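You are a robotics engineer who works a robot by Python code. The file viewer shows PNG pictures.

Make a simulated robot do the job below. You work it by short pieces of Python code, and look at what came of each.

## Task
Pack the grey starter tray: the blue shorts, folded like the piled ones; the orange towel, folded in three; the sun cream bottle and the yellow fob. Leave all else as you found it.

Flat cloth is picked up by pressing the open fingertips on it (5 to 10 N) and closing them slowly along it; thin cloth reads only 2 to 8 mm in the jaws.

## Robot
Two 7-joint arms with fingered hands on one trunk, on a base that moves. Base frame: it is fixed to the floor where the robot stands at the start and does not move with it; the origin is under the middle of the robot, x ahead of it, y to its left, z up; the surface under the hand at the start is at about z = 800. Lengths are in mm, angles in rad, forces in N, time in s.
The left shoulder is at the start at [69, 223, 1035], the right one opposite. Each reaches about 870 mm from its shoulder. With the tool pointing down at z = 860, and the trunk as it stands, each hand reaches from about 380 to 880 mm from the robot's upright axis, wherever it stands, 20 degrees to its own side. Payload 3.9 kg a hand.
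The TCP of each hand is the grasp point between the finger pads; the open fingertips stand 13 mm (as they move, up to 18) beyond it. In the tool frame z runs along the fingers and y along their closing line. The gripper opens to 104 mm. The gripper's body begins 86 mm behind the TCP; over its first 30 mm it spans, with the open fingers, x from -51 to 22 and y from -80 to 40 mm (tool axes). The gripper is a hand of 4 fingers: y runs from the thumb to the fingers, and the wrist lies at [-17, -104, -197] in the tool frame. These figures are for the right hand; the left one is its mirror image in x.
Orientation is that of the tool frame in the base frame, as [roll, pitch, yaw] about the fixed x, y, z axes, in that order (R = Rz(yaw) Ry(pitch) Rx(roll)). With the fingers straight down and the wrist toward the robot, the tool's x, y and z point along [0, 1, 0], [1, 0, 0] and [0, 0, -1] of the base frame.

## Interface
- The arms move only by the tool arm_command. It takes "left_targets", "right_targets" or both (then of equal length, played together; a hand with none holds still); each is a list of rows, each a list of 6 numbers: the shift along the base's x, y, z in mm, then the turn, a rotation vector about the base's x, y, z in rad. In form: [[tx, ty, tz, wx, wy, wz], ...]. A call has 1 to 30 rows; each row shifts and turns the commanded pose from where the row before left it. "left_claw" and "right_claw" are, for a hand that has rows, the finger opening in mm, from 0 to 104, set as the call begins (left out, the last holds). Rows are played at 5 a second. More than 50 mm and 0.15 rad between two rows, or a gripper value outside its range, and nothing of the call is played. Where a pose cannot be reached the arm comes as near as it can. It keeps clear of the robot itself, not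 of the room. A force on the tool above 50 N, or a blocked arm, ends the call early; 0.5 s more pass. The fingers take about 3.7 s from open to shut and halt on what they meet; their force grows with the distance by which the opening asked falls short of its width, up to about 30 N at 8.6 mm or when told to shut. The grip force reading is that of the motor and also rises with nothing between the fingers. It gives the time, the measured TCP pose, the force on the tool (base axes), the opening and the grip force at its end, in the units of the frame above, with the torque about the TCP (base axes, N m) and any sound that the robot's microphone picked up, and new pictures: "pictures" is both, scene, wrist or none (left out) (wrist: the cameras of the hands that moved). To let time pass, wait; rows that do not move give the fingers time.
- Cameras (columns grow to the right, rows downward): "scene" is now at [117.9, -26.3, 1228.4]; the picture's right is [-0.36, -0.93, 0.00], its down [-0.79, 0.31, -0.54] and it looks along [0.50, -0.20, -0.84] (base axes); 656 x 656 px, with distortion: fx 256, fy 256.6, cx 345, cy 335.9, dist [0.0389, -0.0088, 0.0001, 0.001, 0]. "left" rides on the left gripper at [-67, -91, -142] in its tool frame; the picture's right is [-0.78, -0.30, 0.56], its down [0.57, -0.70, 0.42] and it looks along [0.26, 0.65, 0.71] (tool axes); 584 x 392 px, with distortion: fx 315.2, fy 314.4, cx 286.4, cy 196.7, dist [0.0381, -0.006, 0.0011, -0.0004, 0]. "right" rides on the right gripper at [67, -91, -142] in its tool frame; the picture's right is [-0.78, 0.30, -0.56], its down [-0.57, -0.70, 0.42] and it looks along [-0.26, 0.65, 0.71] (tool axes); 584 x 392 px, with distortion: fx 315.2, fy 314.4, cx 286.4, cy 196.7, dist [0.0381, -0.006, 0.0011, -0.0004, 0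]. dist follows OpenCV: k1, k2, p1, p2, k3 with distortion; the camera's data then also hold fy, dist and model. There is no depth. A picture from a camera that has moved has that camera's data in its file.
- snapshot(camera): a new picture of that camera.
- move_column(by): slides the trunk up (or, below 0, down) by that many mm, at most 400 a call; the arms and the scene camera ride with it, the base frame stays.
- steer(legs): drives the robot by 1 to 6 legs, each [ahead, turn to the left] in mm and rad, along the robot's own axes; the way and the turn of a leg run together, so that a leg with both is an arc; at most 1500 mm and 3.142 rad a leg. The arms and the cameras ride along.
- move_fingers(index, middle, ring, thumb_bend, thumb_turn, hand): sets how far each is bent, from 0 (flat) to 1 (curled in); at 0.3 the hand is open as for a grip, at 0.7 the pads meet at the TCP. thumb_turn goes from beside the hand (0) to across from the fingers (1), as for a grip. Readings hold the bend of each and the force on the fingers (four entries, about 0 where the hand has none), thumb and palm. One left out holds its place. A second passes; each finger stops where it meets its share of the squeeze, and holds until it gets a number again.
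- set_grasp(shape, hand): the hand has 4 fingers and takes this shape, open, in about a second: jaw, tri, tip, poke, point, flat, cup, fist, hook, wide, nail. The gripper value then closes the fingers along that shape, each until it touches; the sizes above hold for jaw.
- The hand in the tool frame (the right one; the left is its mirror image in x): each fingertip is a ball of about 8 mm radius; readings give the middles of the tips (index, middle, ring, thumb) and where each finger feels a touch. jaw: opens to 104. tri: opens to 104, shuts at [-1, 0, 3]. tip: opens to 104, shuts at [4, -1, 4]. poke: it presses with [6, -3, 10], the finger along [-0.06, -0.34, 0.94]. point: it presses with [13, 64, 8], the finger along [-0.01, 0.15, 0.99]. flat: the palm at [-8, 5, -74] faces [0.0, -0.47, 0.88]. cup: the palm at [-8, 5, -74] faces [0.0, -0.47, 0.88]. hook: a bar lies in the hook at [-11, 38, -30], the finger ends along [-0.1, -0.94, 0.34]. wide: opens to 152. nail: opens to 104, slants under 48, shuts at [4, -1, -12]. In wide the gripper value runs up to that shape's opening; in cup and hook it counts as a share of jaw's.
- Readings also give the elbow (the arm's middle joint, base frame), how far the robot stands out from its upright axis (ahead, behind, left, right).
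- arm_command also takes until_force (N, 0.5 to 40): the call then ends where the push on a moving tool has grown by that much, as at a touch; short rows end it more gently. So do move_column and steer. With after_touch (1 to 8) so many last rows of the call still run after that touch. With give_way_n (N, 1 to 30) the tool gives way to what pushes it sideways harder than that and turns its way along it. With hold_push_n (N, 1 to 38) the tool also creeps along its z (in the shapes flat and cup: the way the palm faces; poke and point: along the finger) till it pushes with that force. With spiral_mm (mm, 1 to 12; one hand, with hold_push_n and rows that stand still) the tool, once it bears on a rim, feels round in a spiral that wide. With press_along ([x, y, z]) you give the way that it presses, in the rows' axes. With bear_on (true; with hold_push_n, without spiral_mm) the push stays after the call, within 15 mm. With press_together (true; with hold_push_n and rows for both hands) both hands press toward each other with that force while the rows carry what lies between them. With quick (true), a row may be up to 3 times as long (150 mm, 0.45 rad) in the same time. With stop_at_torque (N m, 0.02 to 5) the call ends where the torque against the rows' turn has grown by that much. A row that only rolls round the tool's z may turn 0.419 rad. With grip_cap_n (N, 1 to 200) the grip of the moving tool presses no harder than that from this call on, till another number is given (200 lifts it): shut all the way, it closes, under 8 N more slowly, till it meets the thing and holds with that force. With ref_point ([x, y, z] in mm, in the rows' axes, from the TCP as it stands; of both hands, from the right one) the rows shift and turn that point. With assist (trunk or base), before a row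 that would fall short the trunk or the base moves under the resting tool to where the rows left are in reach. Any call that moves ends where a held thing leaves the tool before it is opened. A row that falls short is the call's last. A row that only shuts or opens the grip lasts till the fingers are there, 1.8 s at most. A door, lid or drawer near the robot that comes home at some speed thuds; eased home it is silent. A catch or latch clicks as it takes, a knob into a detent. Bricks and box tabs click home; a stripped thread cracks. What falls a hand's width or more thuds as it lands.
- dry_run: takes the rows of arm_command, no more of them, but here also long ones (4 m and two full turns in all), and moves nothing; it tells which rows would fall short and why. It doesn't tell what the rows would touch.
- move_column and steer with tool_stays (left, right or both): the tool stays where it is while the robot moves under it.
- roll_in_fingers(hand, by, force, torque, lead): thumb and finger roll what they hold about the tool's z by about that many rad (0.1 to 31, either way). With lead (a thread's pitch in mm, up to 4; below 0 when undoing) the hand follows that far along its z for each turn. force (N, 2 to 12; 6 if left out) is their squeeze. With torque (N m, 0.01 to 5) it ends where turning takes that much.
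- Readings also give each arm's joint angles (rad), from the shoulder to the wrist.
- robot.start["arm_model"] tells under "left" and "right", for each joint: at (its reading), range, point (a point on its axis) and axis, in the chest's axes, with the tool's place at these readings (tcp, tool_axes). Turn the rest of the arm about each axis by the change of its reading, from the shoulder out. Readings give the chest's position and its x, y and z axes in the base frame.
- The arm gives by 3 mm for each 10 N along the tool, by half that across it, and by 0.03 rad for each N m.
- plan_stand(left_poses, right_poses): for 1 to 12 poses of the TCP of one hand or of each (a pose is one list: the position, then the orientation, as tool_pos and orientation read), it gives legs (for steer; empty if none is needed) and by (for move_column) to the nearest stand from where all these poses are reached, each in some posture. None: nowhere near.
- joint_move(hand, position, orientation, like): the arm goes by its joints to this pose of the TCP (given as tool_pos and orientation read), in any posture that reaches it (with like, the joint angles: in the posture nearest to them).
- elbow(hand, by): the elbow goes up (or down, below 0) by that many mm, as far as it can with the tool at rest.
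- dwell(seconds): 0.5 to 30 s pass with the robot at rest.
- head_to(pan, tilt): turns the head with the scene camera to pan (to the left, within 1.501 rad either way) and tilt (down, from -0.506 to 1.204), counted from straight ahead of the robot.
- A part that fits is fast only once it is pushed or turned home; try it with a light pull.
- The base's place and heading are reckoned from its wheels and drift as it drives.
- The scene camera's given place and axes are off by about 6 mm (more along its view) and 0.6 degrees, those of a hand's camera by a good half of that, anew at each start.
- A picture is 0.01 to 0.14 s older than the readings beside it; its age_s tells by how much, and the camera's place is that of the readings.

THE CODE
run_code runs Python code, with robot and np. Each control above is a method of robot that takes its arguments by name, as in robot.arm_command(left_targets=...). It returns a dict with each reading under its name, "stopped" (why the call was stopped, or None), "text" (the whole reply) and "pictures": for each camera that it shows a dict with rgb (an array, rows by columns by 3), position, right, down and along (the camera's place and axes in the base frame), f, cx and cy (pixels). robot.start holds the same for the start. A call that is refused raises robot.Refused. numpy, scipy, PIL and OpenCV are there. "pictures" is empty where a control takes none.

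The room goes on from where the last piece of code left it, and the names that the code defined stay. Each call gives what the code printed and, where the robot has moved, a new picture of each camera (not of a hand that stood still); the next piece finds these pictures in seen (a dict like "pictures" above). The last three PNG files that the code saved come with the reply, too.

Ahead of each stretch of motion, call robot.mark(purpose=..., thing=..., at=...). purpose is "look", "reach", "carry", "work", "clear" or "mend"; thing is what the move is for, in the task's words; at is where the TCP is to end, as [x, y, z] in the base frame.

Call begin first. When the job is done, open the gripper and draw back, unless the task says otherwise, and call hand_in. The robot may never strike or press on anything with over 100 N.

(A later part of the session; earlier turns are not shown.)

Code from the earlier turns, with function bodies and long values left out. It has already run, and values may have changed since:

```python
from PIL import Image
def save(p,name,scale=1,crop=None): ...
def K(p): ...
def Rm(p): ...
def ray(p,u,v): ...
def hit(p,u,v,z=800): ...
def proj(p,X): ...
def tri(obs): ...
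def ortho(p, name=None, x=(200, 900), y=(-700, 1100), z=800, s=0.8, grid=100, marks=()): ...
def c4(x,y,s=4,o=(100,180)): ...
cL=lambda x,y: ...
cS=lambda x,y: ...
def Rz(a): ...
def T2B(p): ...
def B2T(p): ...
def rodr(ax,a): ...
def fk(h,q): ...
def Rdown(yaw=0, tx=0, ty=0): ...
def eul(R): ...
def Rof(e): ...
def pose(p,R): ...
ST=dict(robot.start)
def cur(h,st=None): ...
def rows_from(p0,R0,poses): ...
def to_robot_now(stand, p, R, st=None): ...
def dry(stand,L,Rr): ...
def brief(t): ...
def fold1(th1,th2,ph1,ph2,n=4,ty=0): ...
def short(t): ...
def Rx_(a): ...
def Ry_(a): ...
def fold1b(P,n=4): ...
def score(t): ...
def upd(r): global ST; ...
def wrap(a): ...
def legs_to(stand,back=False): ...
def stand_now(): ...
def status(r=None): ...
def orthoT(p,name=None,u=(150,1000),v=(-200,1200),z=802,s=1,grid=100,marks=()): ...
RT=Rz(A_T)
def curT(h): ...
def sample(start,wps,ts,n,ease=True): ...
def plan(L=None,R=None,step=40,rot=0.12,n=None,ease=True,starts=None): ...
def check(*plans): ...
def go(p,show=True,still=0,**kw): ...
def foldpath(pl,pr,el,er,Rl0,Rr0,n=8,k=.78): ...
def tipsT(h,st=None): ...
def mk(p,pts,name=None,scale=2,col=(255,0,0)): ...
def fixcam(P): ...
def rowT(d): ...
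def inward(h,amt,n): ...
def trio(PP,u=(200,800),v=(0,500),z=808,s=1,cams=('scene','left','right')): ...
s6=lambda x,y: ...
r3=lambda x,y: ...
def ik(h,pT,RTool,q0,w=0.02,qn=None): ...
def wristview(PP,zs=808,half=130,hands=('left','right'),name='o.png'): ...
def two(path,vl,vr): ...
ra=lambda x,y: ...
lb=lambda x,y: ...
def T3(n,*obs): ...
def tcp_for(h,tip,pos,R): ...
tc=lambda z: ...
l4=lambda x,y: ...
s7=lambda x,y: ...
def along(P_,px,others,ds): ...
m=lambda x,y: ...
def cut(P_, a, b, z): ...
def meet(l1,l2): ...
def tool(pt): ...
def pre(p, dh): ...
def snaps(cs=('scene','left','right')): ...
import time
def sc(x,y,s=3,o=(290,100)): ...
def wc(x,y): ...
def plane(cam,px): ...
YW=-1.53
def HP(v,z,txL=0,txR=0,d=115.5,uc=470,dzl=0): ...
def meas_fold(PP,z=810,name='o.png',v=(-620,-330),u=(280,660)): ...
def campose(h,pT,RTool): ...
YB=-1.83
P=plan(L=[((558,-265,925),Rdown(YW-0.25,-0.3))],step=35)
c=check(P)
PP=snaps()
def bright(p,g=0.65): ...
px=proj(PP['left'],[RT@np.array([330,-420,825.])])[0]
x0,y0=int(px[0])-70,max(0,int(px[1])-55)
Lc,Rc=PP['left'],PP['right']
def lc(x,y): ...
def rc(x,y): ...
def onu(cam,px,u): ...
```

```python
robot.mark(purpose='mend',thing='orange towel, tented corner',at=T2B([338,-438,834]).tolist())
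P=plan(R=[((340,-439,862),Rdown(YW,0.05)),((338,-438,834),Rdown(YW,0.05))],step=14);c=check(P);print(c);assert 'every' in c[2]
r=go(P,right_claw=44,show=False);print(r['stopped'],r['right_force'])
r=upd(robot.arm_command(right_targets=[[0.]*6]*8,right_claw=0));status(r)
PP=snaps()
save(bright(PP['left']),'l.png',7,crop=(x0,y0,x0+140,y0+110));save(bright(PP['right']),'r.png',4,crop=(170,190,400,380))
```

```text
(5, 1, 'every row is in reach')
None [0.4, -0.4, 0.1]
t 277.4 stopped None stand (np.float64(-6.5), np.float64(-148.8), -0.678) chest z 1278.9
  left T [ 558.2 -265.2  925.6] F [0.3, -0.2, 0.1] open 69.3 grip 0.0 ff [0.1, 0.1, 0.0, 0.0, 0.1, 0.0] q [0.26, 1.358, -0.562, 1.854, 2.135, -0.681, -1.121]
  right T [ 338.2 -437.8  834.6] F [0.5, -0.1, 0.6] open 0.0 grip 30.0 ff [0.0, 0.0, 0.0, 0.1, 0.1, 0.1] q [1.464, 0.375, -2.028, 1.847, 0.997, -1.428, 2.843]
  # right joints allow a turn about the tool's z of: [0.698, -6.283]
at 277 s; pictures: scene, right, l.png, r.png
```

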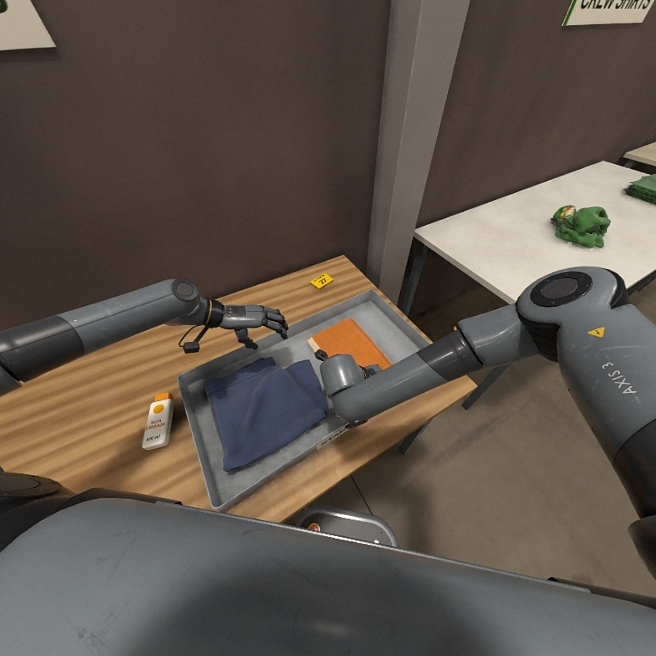

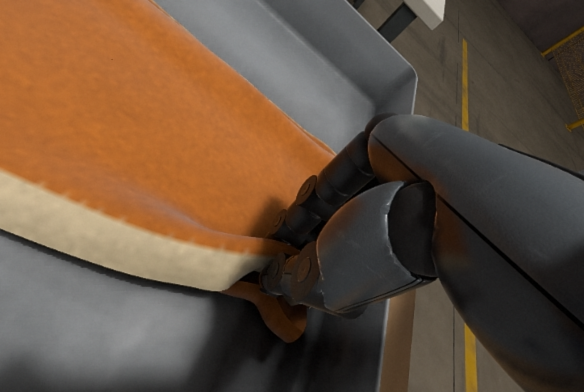

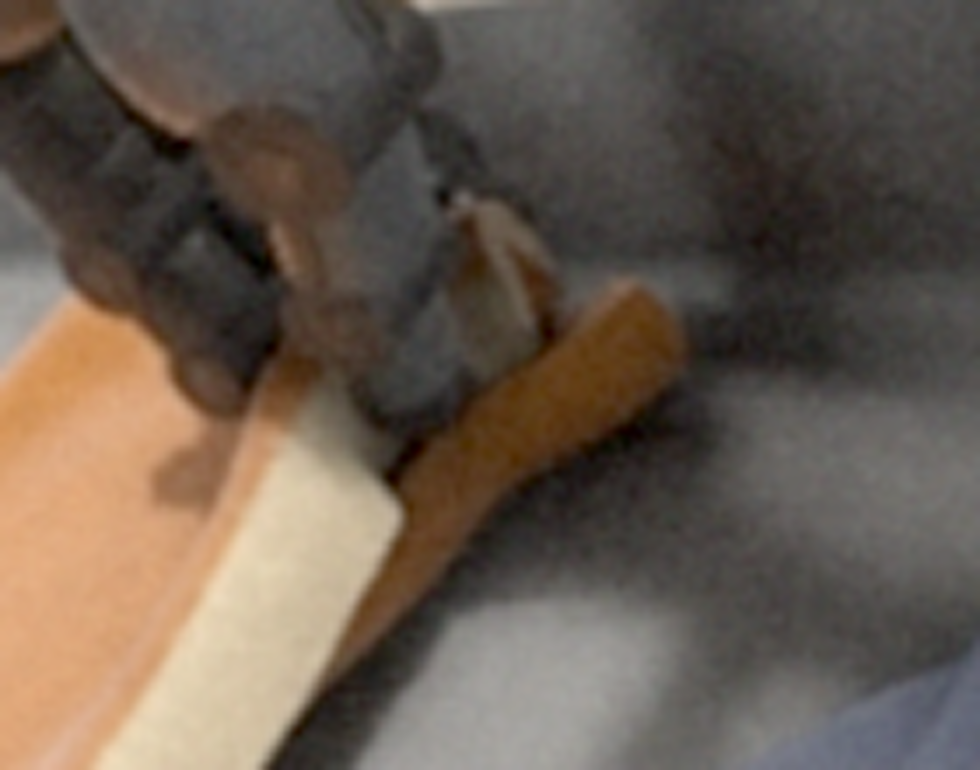

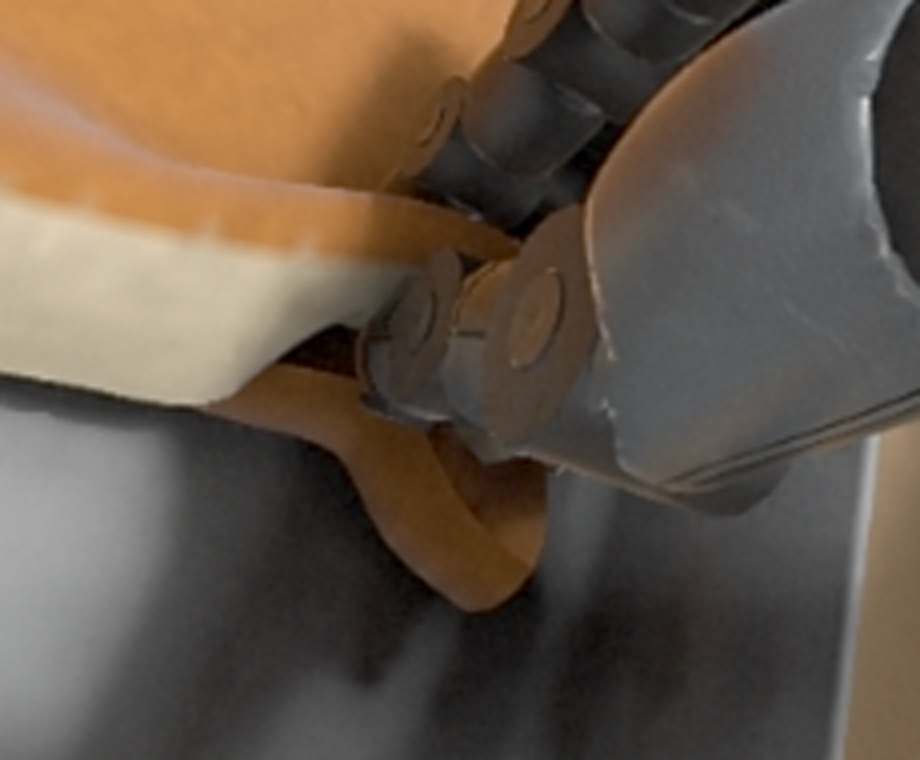

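```python
robot.mark(purpose='mend',thing='orange towel, tented corner',at=T2B([339,-444,866]).tolist())
P=plan(R=[((338,-440,850),Rdown(YW,0.2))],step=6)
r=go(P,still=1)
PP=snaps()
save(bright(PP['left']),'l.png',7,crop=(x0,y0,x0+140,y0+110));save(bright(PP['right']),'r.png',4,crop=(170,190,400,380))
```

```text
t 278.4 stopped None stand (np.float64(-6.5), np.float64(-148.8), -0.678) chest z 1278.8
  left T [ 558.2 -265.4  925.5] F [0.3, -0.2, 0.2] open 69.3 grip 0.0 ff [0.1, 0.0, 0.0, 0.1, 0.1, 0.0] q [0.26, 1.358, -0.56, 1.854, 2.136, -0.681, -1.121]
  right T [ 337.4 -440.3  849.7] F [0.3, -0.2, -0.2] open 0.0 grip 30.6 ff [0.0, 0.0, 0.0, 0.0, 0.1, 0.0] q [1.471, 0.496, -1.97, 1.909, 1.044, -1.332, 2.751]
  # right joints allow a turn about the tool's z of: [0.698, -6.283]
at 279 s; pictures: scene, right, l.png, r.png
```

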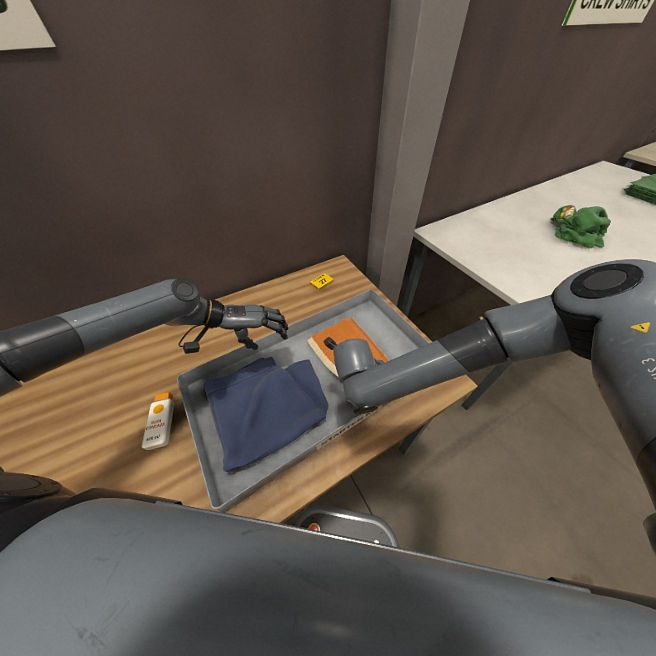

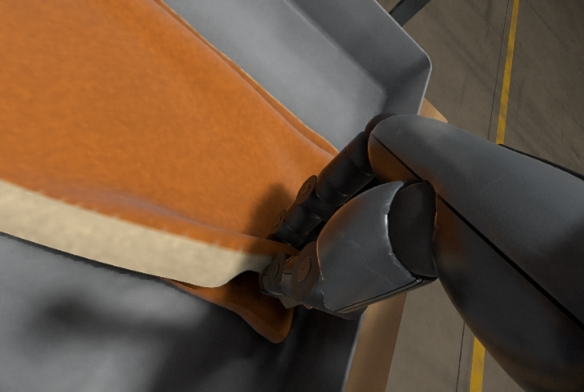

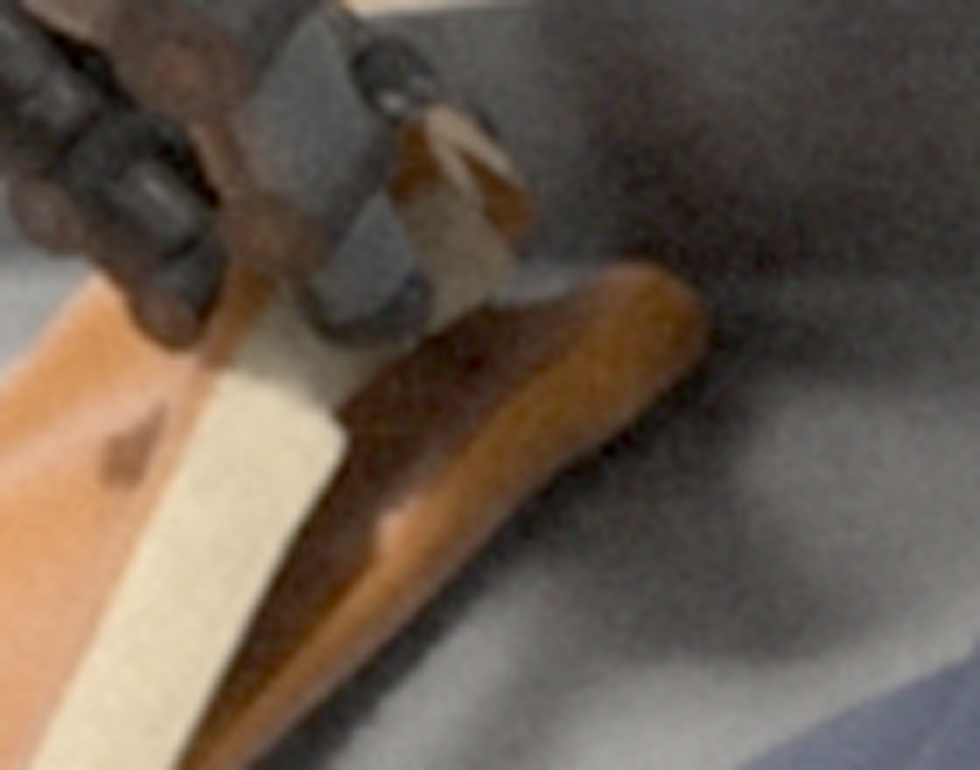

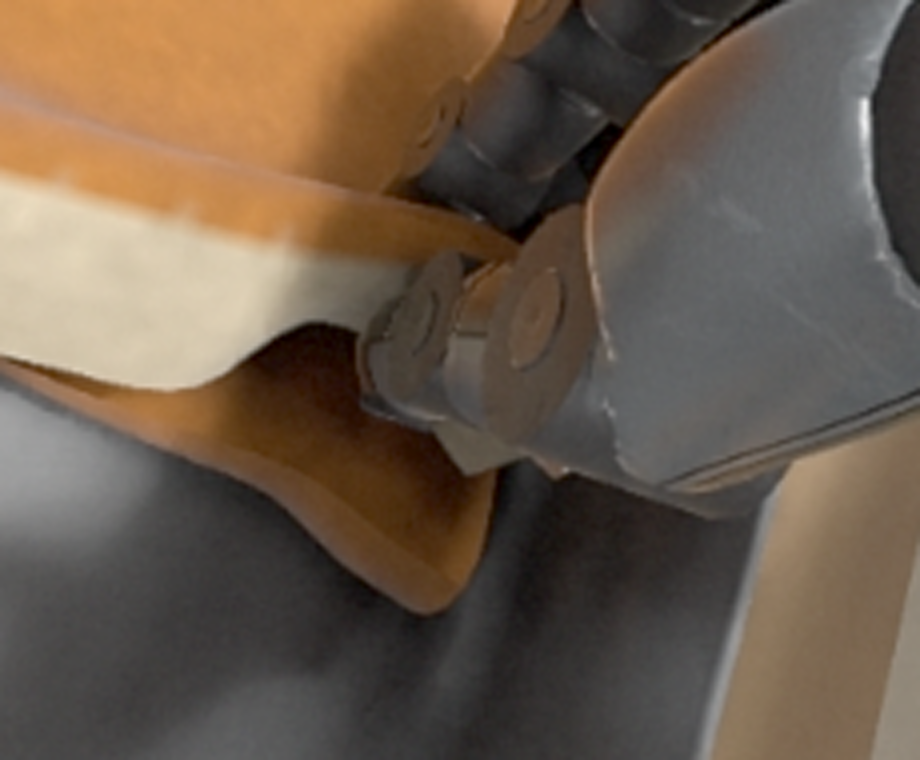

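```python
W1=((339,-435,852),Rdown(YW+0.08,0.52))
Pa=plan(R=[W1],rot=0.09);c=check(Pa);print(c);assert 'every' in c[2]
r=go(Pa,show=False);print(r['stopped'],r['right_force'])
r=upd(robot.arm_command(right_targets=[[0.]*6]*7,right_claw=44));status(r)
PP=snaps()
save(bright(PP['left']),'l.png',7,crop=(x0,y0,x0+140,y0+110));save(bright(PP['right']),'r.png',4,crop=(140,190,370,392))
```

```text
(4, 1, 'every row is in reach')
None [0.2, -0.2, -0.1]
t 282.1 stopped None stand (np.float64(-6.5), np.float64(-148.8), -0.678) chest z 1279.6
  left T [ 558.2 -265.3  925.6] F [0.3, -0.1, 0.0] open 69.3 grip 0.0 ff [0.0, 0.1, 0.0, 0.0, 0.0, 0.0] q [0.26, 1.358, -0.562, 1.852, 2.135, -0.681, -1.121]
  right T [ 338.9 -435.2  851.6] F [0.0, -0.3, -0.1] open 43.7 grip 0.1 ff [0.0, 0.0, 0.1, 0.0, 0.1, 0.0] q [1.422, 0.658, -1.897, 1.906, 1.192, -1.059, 2.44]
  # right joints allow a turn about the tool's z of: [1.745, -6.283]
at 282 s; pictures: scene, right, l.png, r.png
```

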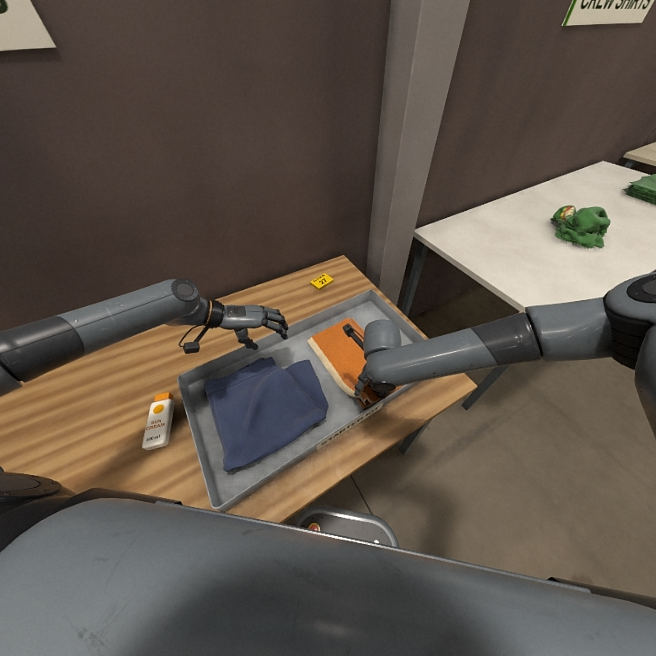

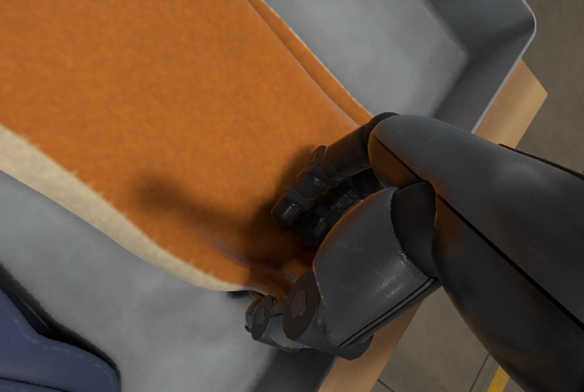

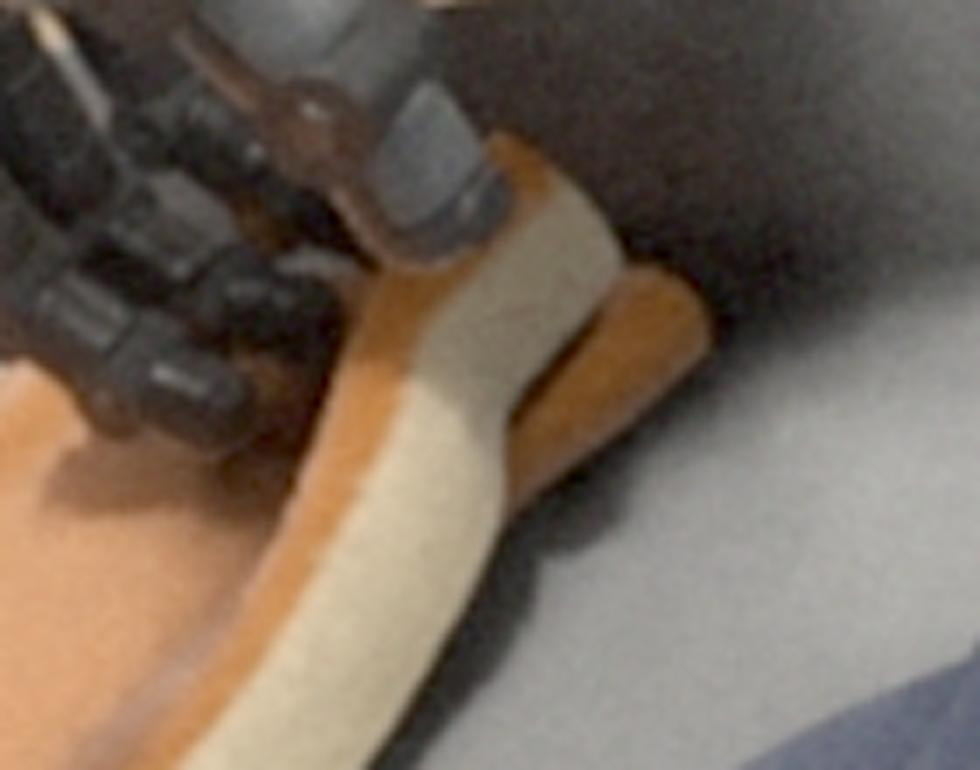

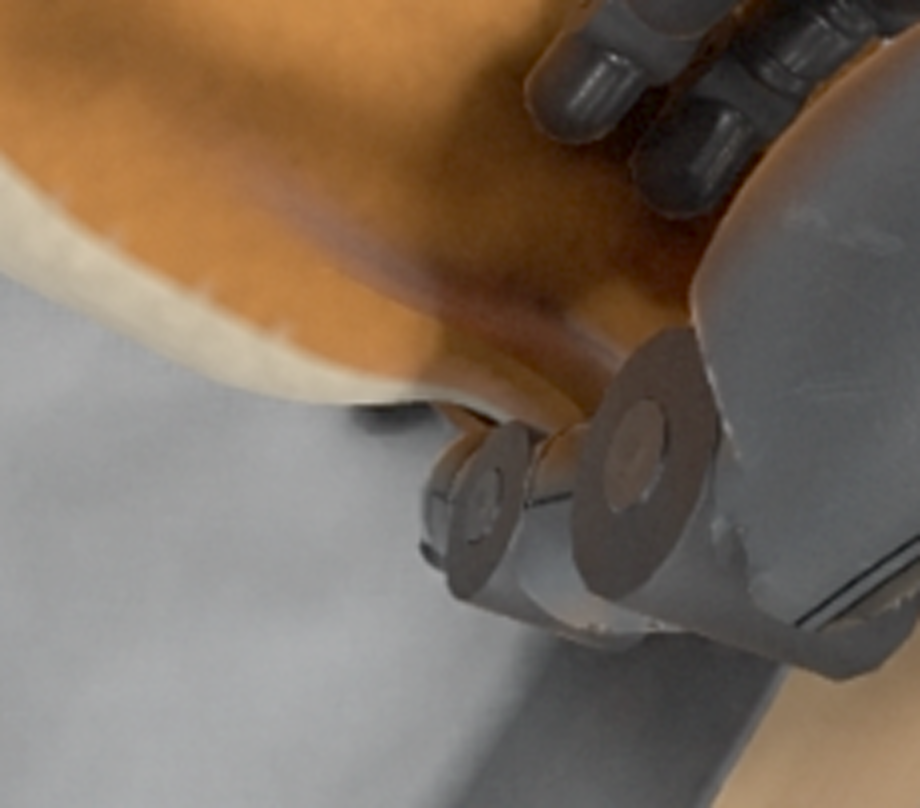

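```python
Lc,Rc=PP['left'],PP['right']
def rc(x,y): return ((x+.5)/4-.5+140,(y+.5)/4-.5+190)
for u in(300,305,310): print(u,'ridge end',onu(Lc,lc(497,133),u),'tip',onu(Lc,lc(625,265),u),'loop top',onu(Lc,lc(650,268),u))
T3('edge kink',(Lc,*lc(508,420)),(Rc,*rc(470,415)))
print(tipsT('right'))
print(proj(Lc,[RT@t for t in tipsT('right')]))
im=mk(Lc,tipsT('right'),scale=7);Image.fromarray(im[y0*7:(y0+110)*7,x0*7:(x0+140)*7]).save('l.png')
save(orthoT(Rc,u=(270,420),v=(-520,-360),z=832,s=5,grid=25,marks=tipsT('right')),'o.png')
```

```text
300 ridge end [ 300.  -442.3  845. ] tip [ 300.  -427.5  820.6] loop top [ 300.  -423.   820.3]
305 ridge end [ 305.  -435.1  849.3] tip [ 305.  -420.6  825.5] loop top [ 305.  -416.1  825.2]
310 ridge end [ 310.  -427.8  853.7] tip [ 310.  -413.7  830.4] loop top [ 310.  -409.3  830.1]
edge kink [ 333.3 -410.6  826.2] [array([ 2.4, -2.6]), array([-2.6, -4.2])]
[[ 351.8 -457.1  832.4]
 [ 330.4 -459.8  833.2]
 [ 310.1 -463.8  835.8]
 [ 335.3 -406.9  863.6]]
[[412.3  89. ]
 [424.9  75.1]
 [435.4  60.6]
 [445.5  57.9]]
at 282 s; pictures: l.png, o.png
```

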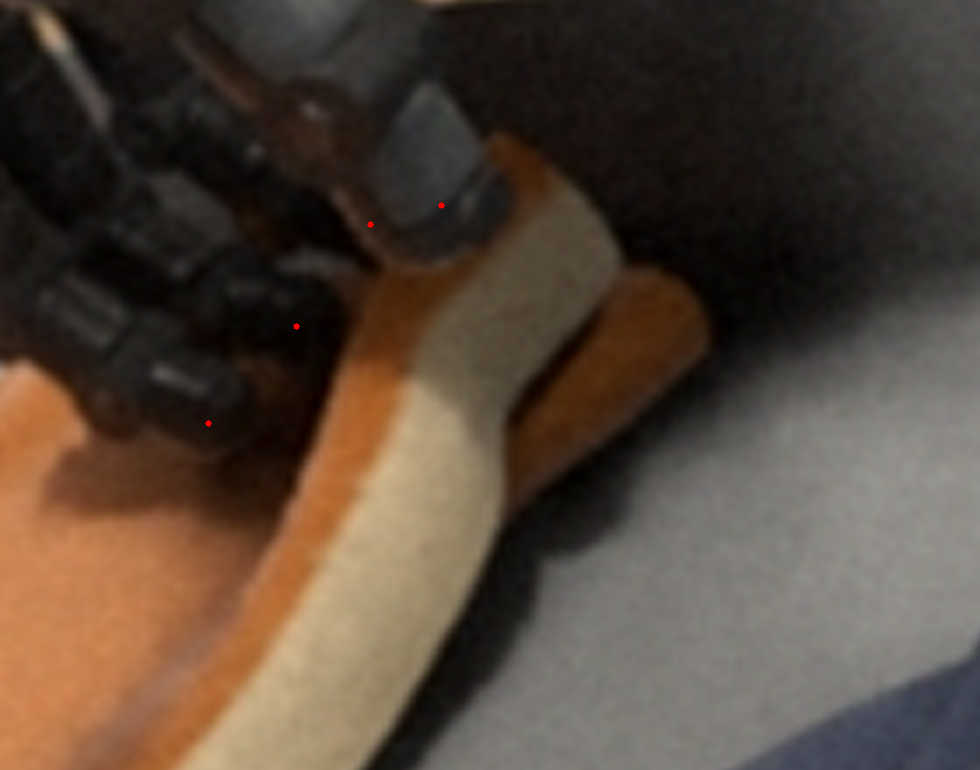

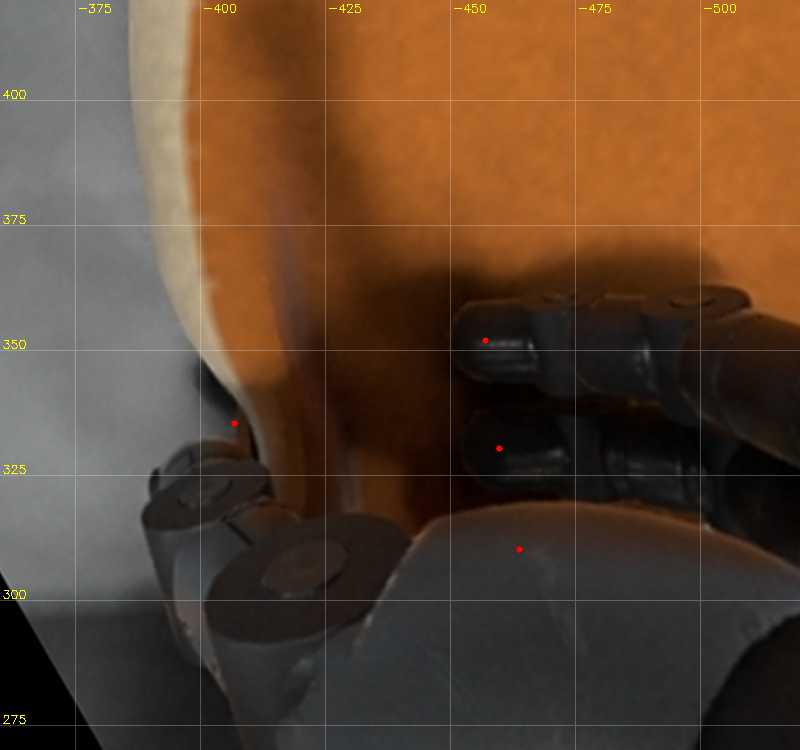

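```python
Rp_=Rdown(YW+0.12,0.15)
def mid(pos,R): return (tcp_for('right',1,pos,R),R)
Wa=[mid((330,-455,858),Rdown(YW+0.1,0.4)),mid((329,-430,866),Rdown(YW+0.12,0.22)),mid((328,-419,852),Rp_),mid((328,-422,838),Rp_),mid((328,-425,826),Rp_)]
for w in Wa: print(np.round([w[0]+w[1]@np.array(t) for t in ST['right_fingertips']]).tolist())
P=plan(R=Wa,step=9);c=check(P);print(c);assert 'every' in c[2]
robot.mark(purpose='mend',thing='orange towel, tented corner',at=T2B(Wa[-1][0]).tolist())
r=go(P,still=1)
PP=snaps();print(tipsT('right'))
save(bright(PP['left']),'l.png',7,crop=(x0,y0,x0+140,y0+110));save(bright(PP['right']),'r.png',4,crop=(170,140,400,340))
```

```text
[[351.0, -452.0, 857.0], [330.0, -455.0, 858.0], [310.0, -459.0, 861.0], [333.0, -399.0, 882.0]]
[[350.0, -427.0, 865.0], [329.0, -430.0, 866.0], [309.0, -434.0, 869.0], [331.0, -370.0, 880.0]]
[[349.0, -416.0, 851.0], [328.0, -419.0, 852.0], [308.0, -423.0, 855.0], [329.0, -359.0, 861.0]]
[[349.0, -419.0, 837.0], [328.0, -422.0, 838.0], [308.0, -426.0, 841.0], [329.0, -362.0, 847.0]]
[[349.0, -422.0, 825.0], [328.0, -425.0, 826.0], [308.0, -429.0, 829.0], [329.0, -365.0, 835.0]]
(11, 1, 'every row is in reach')
t 284.7 stopped None stand (np.float64(-6.5), np.float64(-148.8), -0.678) chest z 1278.8
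  left T [ 557.9 -265.2  925.7] F [0.3, 0.1, 0.0] open 69.3 grip 0.1 ff [0.1, 0.0, 0.0, 0.0, 0.0, 0.0] q [0.26, 1.36, -0.562, 1.854, 2.135, -0.681, -1.121]
  right T [ 334.5 -395.3  836.6] F [0.2, -0.9, 4.4] open 43.7 grip 0.0 ff [0.1, 0.0, 0.0, 0.0, 0.0, 0.0] q [1.471, 0.36, -2.011, 1.897, 0.979, -1.372, 2.791]
  # right joints allow a turn about the tool's z of: [0.698, -6.283]
[[ 348.1 -422.9  828.2]
 [ 328.4 -424.9  828.8]
 [ 307.7 -429.2  831.1]
 [ 329.4 -364.8  837.2]]
at 285 s; pictures: scene, right, l.png, r.png
```

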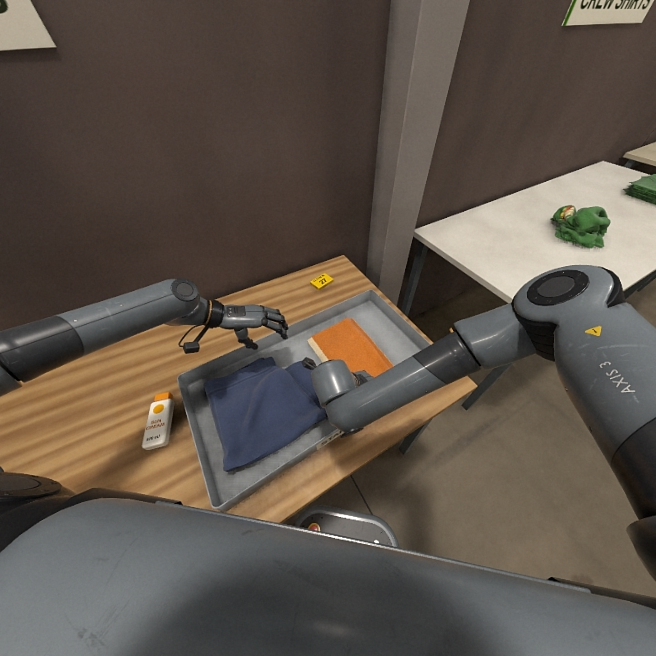

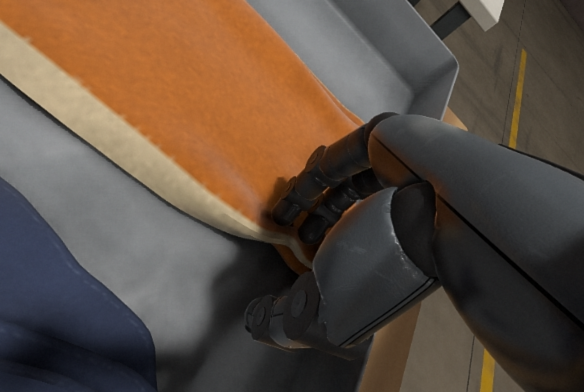

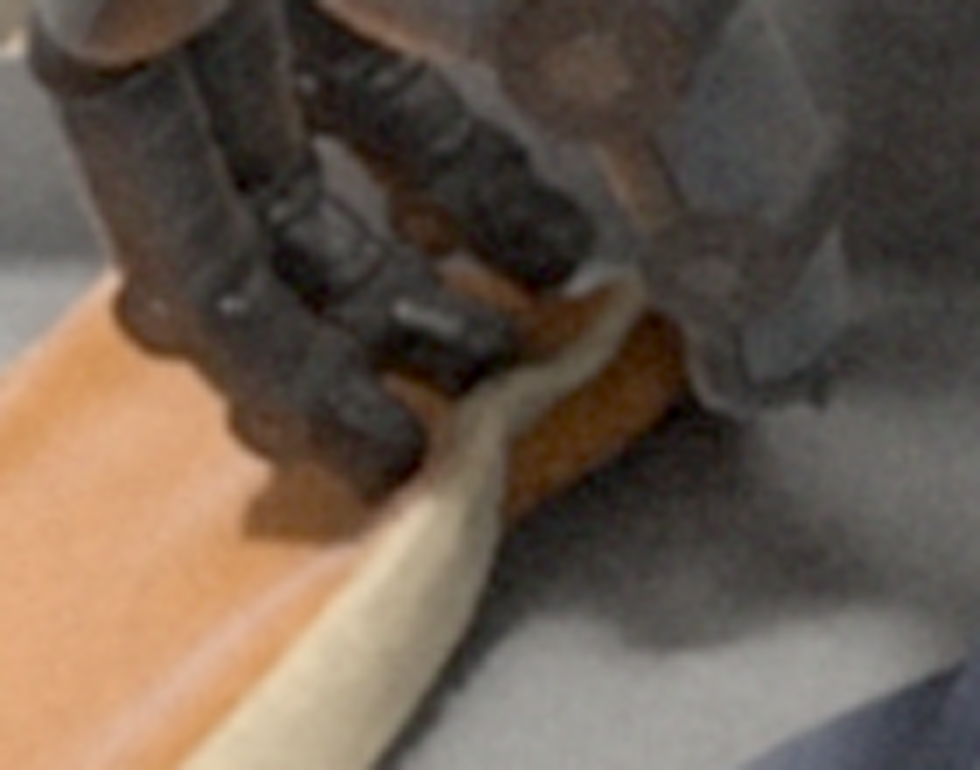

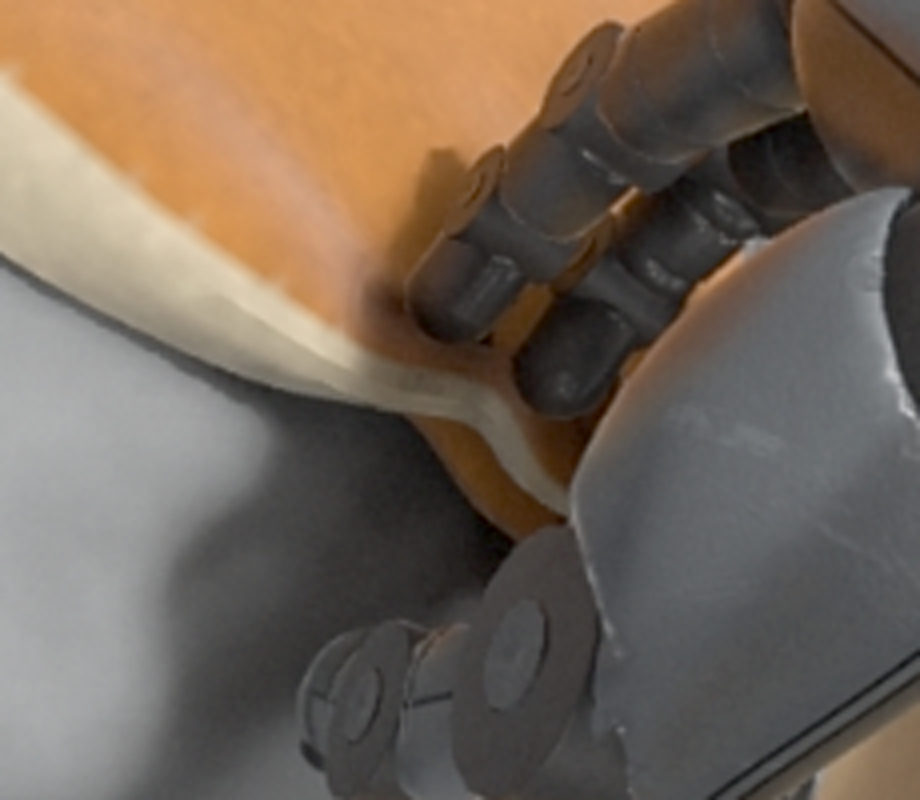

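```python
Wa=[mid((328,-432,827.5),Rp_),mid((328,-445,828),Rp_),mid((329,-452,834),Rp_)]
P=plan(R=Wa,step=5)
r=go(P,still=1)
PP=snaps();print(tipsT('right'))
save(bright(PP['left']),'l.png',7,crop=(x0,y0,x0+140,y0+110));save(bright(PP['right']),'r.png',4,crop=(170,140,400,340))
```

```text
t 286.6 stopped None stand (np.float64(-6.5), np.float64(-148.8), -0.678) chest z 1278.6
  left T [ 558.2 -265.3  925.6] F [0.2, 0.1, 0.0] open 69.3 grip 0.1 ff [0.0, 0.0, 0.0, 0.1, 0.1, 0.0] q [0.26, 1.36, -0.56, 1.854, 2.136, -0.681, -1.119]
  right T [ 334.8 -421.6  840.6] F [-0.1, 0.1, 0.0] open 44.6 grip 0.1 ff [0.0, 0.0, 0.0, 0.1, 0.0, 0.0] q [1.491, 0.431, -2.028, 1.916, 0.976, -1.323, 2.751]
  # right joints allow a turn about the tool's z of: [0.873, -6.283]
[[ 348.1 -448.7  831.7]
 [ 329.1 -453.3  832.2]
 [ 308.  -455.4  834.8]
 [ 329.6 -391.1  841.5]]
at 287 s; pictures: scene, right, l.png, r.png
```

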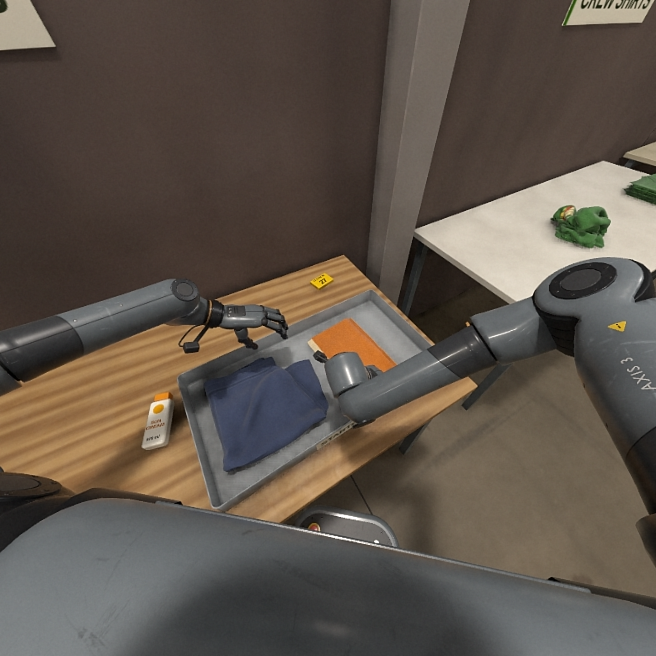

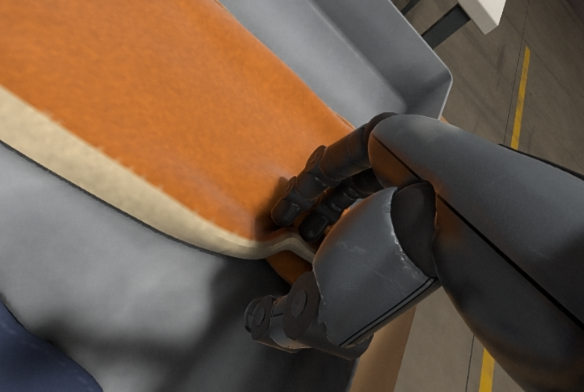

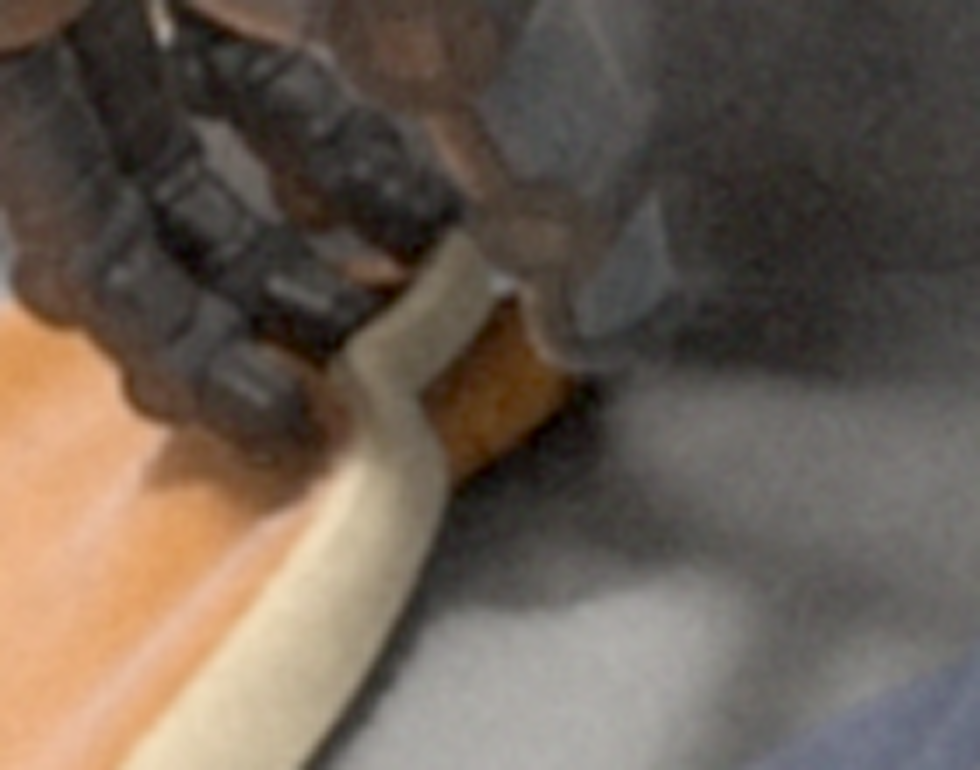

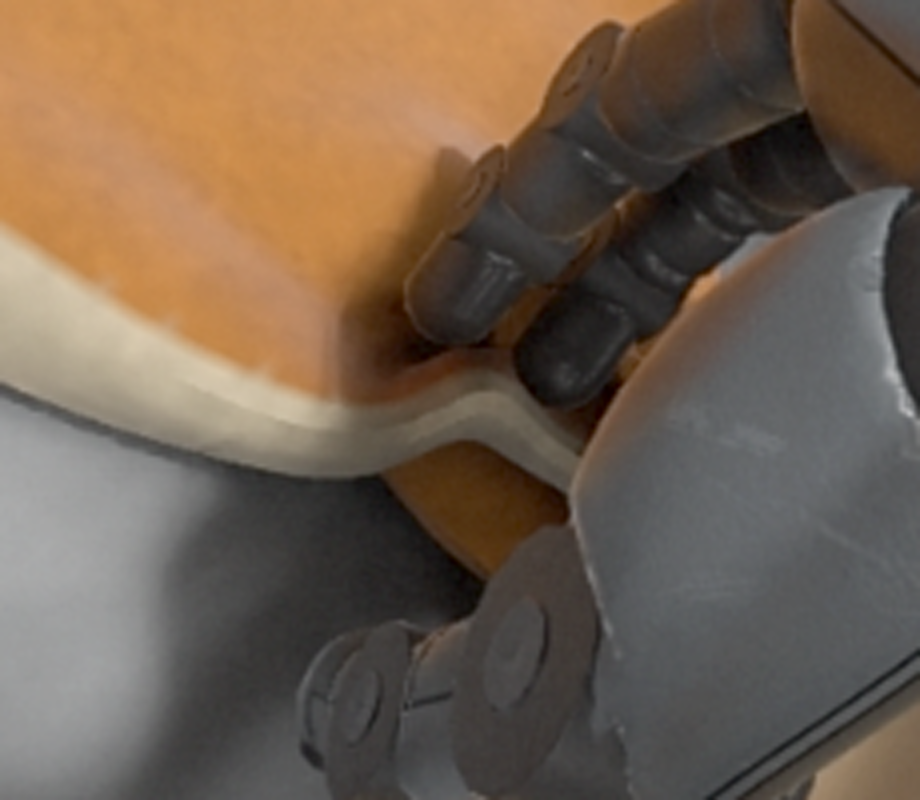

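```python
Wa=[mid((330,-462,850),Rp_),mid((338,-490,890),Rdown(YW+0.12,0.1))]
P=plan(R=Wa,step=16)
r=go(P,still=1)
time.sleep(1)
PP=snaps();print(tipsT('right'))
save(bright(PP['left']),'l.png',7,crop=(x0-20,y0,x0+120,y0+110));save(bright(PP['right']),'r.png',4,crop=(120,192,350,392))
```

```text
t 288.0 stopped None stand (np.float64(-6.5), np.float64(-148.8), -0.678) chest z 1279.3
  left T [ 558.2 -265.4  925.6] F [0.3, -0.1, 0.1] open 69.3 grip 0.0 ff [0.0, 0.0, 0.0, 0.0, 0.0, 0.0] q [0.26, 1.358, -0.562, 1.852, 2.135, -0.681, -1.121]
  right T [ 343.3 -457.8  896.2] F [0.2, -0.3, 0.1] open 43.9 grip 0.0 ff [0.1, 0.0, 0.0, 0.1, 0.1, 0.0] q [1.595, 0.546, -1.99, 2.004, 1.037, -1.368, 2.677]
  # right joints allow a turn about the tool's z of: [0.698, -6.283]
[[ 356.7 -485.3  888.7]
 [ 337.1 -489.1  888.7]
 [ 316.5 -491.9  892.1]
 [ 338.1 -427.3  895.6]]
at 288 s; pictures: scene, right, l.png, r.png
```

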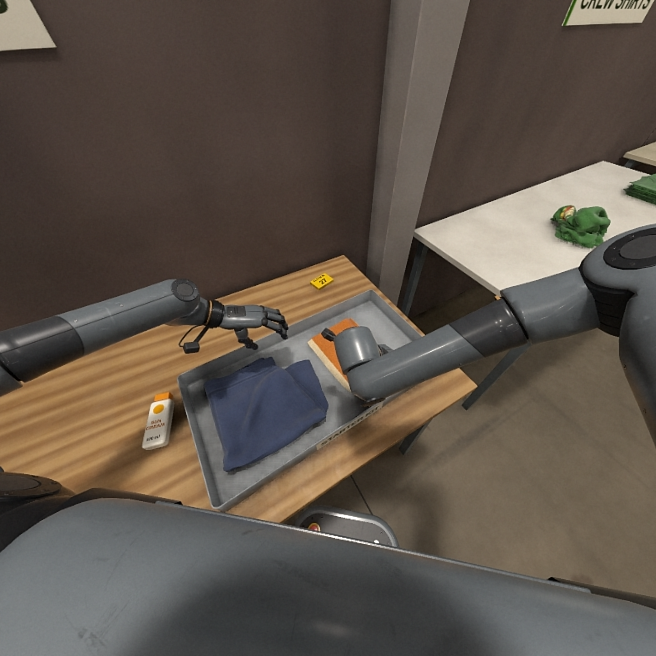

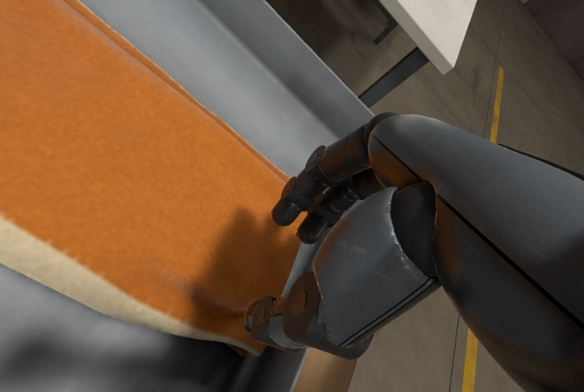

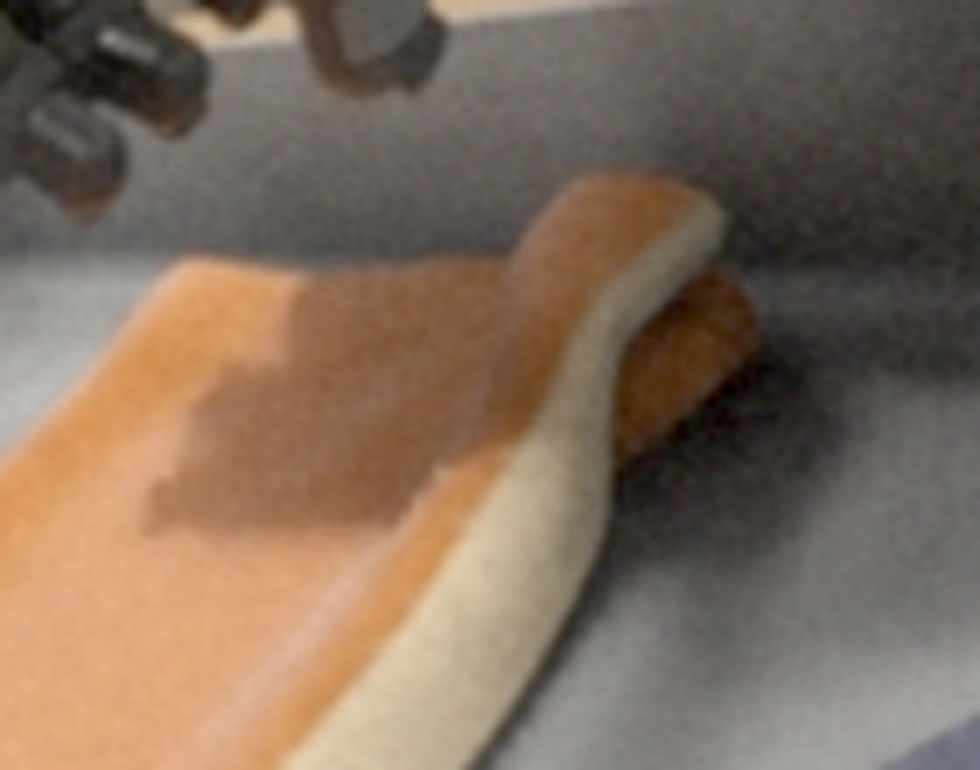

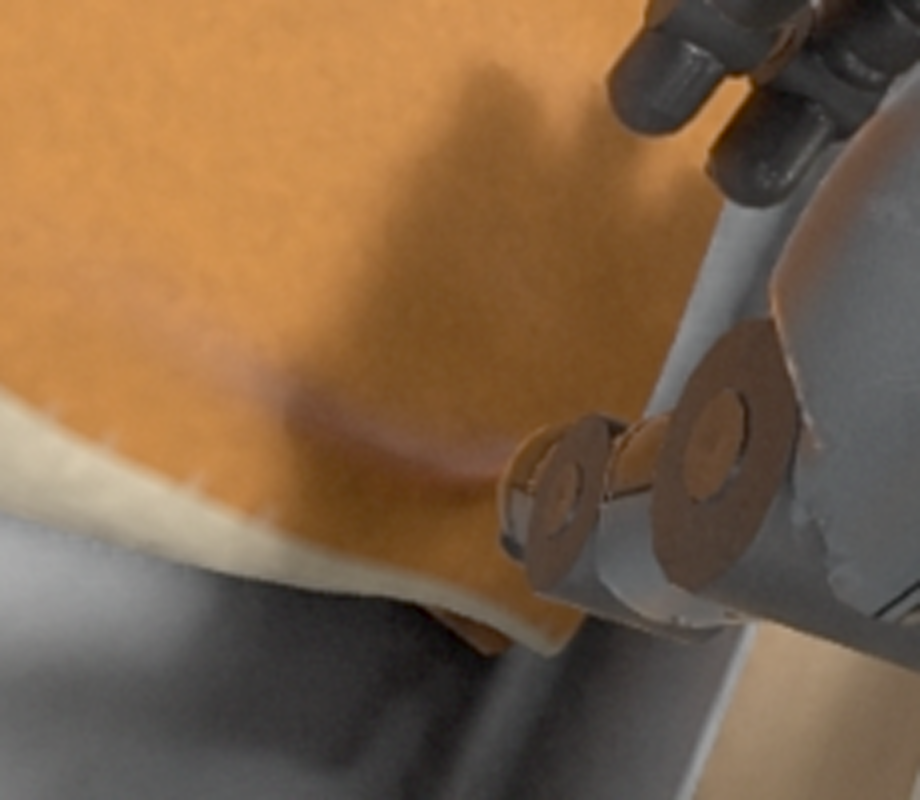

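```python
Lc,Rc=PP['left'],PP['right']
def lc(x,y): return ((x+.5)/7-.5+363,(y+.5)/7-.5+29)
def rc(x,y): return ((x+.5)/4-.5+120,(y+.5)/4-.5+192)
T3('curl outer corner',(Lc,*lc(725,212)),(Rc,*rc(552,655)))
T3('loop corner',(Lc,*lc(760,335)),(Rc,*rc(495,655)))
for u in(303,308): print(u,'hump top',onu(Lc,lc(620,172),u),'hump back',onu(Lc,lc(505,262),u),'fold2',onu(Lc,lc(190,260),u))
save(orthoT(Rc,u=(270,520),v=(-600,-360),z=826,s=3.5,grid=25),'o.png')
```

```text
curl outer corner [ 303.2 -424.8  834.9] [array([ 1.1, -0.9]), array([-0.9, -1.6])]
loop corner [ 304.3 -424.3  813.7] [array([ 2. , -1.7]), array([-1.6, -2.9])]
303 hump top [ 303.  -444.7  840.5] hump back [ 303.  -480.8  820.9] fold2 [ 303.  -580.3  815.3]
308 hump top [ 308.  -437.3  845. ] hump back [ 308.  -472.5  825.8] fold2 [ 308.  -569.8  820.4]
at 288 s; pictures: o.png
```

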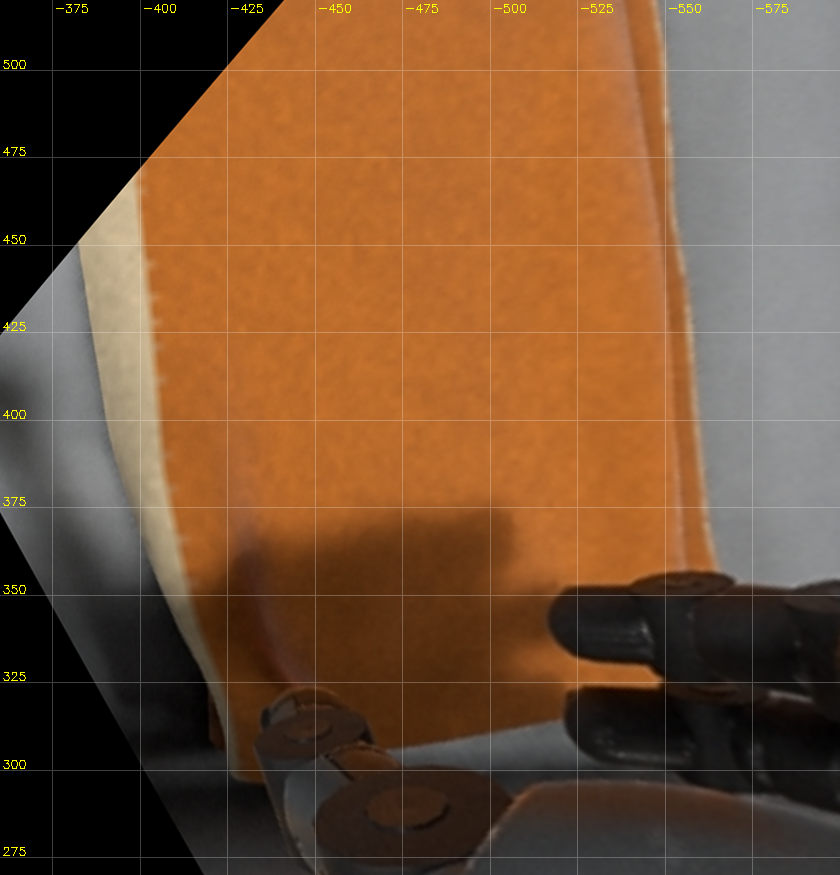

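```python
robot.mark(purpose='mend',thing='orange towel, curled corner',at=T2B([339,-438,835]).tolist())
Rq=Rdown(YW+0.14,0.12)
P=plan(R=[((340,-440,860),Rq),((339,-438,835),Rq)],step=14);c=check(P);print(c);assert 'every' in c[2]
r=go(P,show=False);print(r['stopped'],r['right_force'])
r=upd(robot.arm_command(right_targets=[[0.]*6]*8,right_claw=0));print(r['right_force'],r['right_opening'])
P=plan(R=[((339,-441,850),Rdown(YW+0.14,0.2))],step=7)
r=go(P)
PP=snaps();print(tipsT('right'))
save(bright(PP['left']),'l.png',7,crop=(x0-20,y0-15,x0+120,y0+95));save(bright(PP['right']),'r.png',4,crop=(170,190,400,380))
```

```text
(5, 1, 'every row is in reach')
None [0.0, -0.3, 0.2]
[0.5, -0.5, 0.4] 0.0
t 294.5 stopped None stand (np.float64(-6.5), np.float64(-148.8), -0.678) chest z 1276.3
  left T [ 558.1 -265.5  925.6] F [0.4, -0.1, 0.2] open 69.3 grip 0.1 ff [0.0, 0.0, 0.0, 0.0, 0.0, 0.0] q [0.26, 1.365, -0.559, 1.857, 2.138, -0.681, -1.115]
  right T [ 339.5 -440.4  850.2] F [0.3, -0.2, -0.2] open 0.0 grip 30.2 ff [0.1, 0.1, 0.0, 0.1, 0.1, 0.0] q [1.51, 0.515, -2.012, 1.937, 0.998, -1.258, 2.655]
  # right joints allow a turn about the tool's z of: [0.873, -6.283]
[[ 347.7 -442.8  845.6]
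 [ 330.  -448.2  844.2]
 [ 311.1 -445.6  849.9]
 [ 335.8 -427.1  850.4]]
at 295 s; pictures: scene, right, l.png, r.png
```

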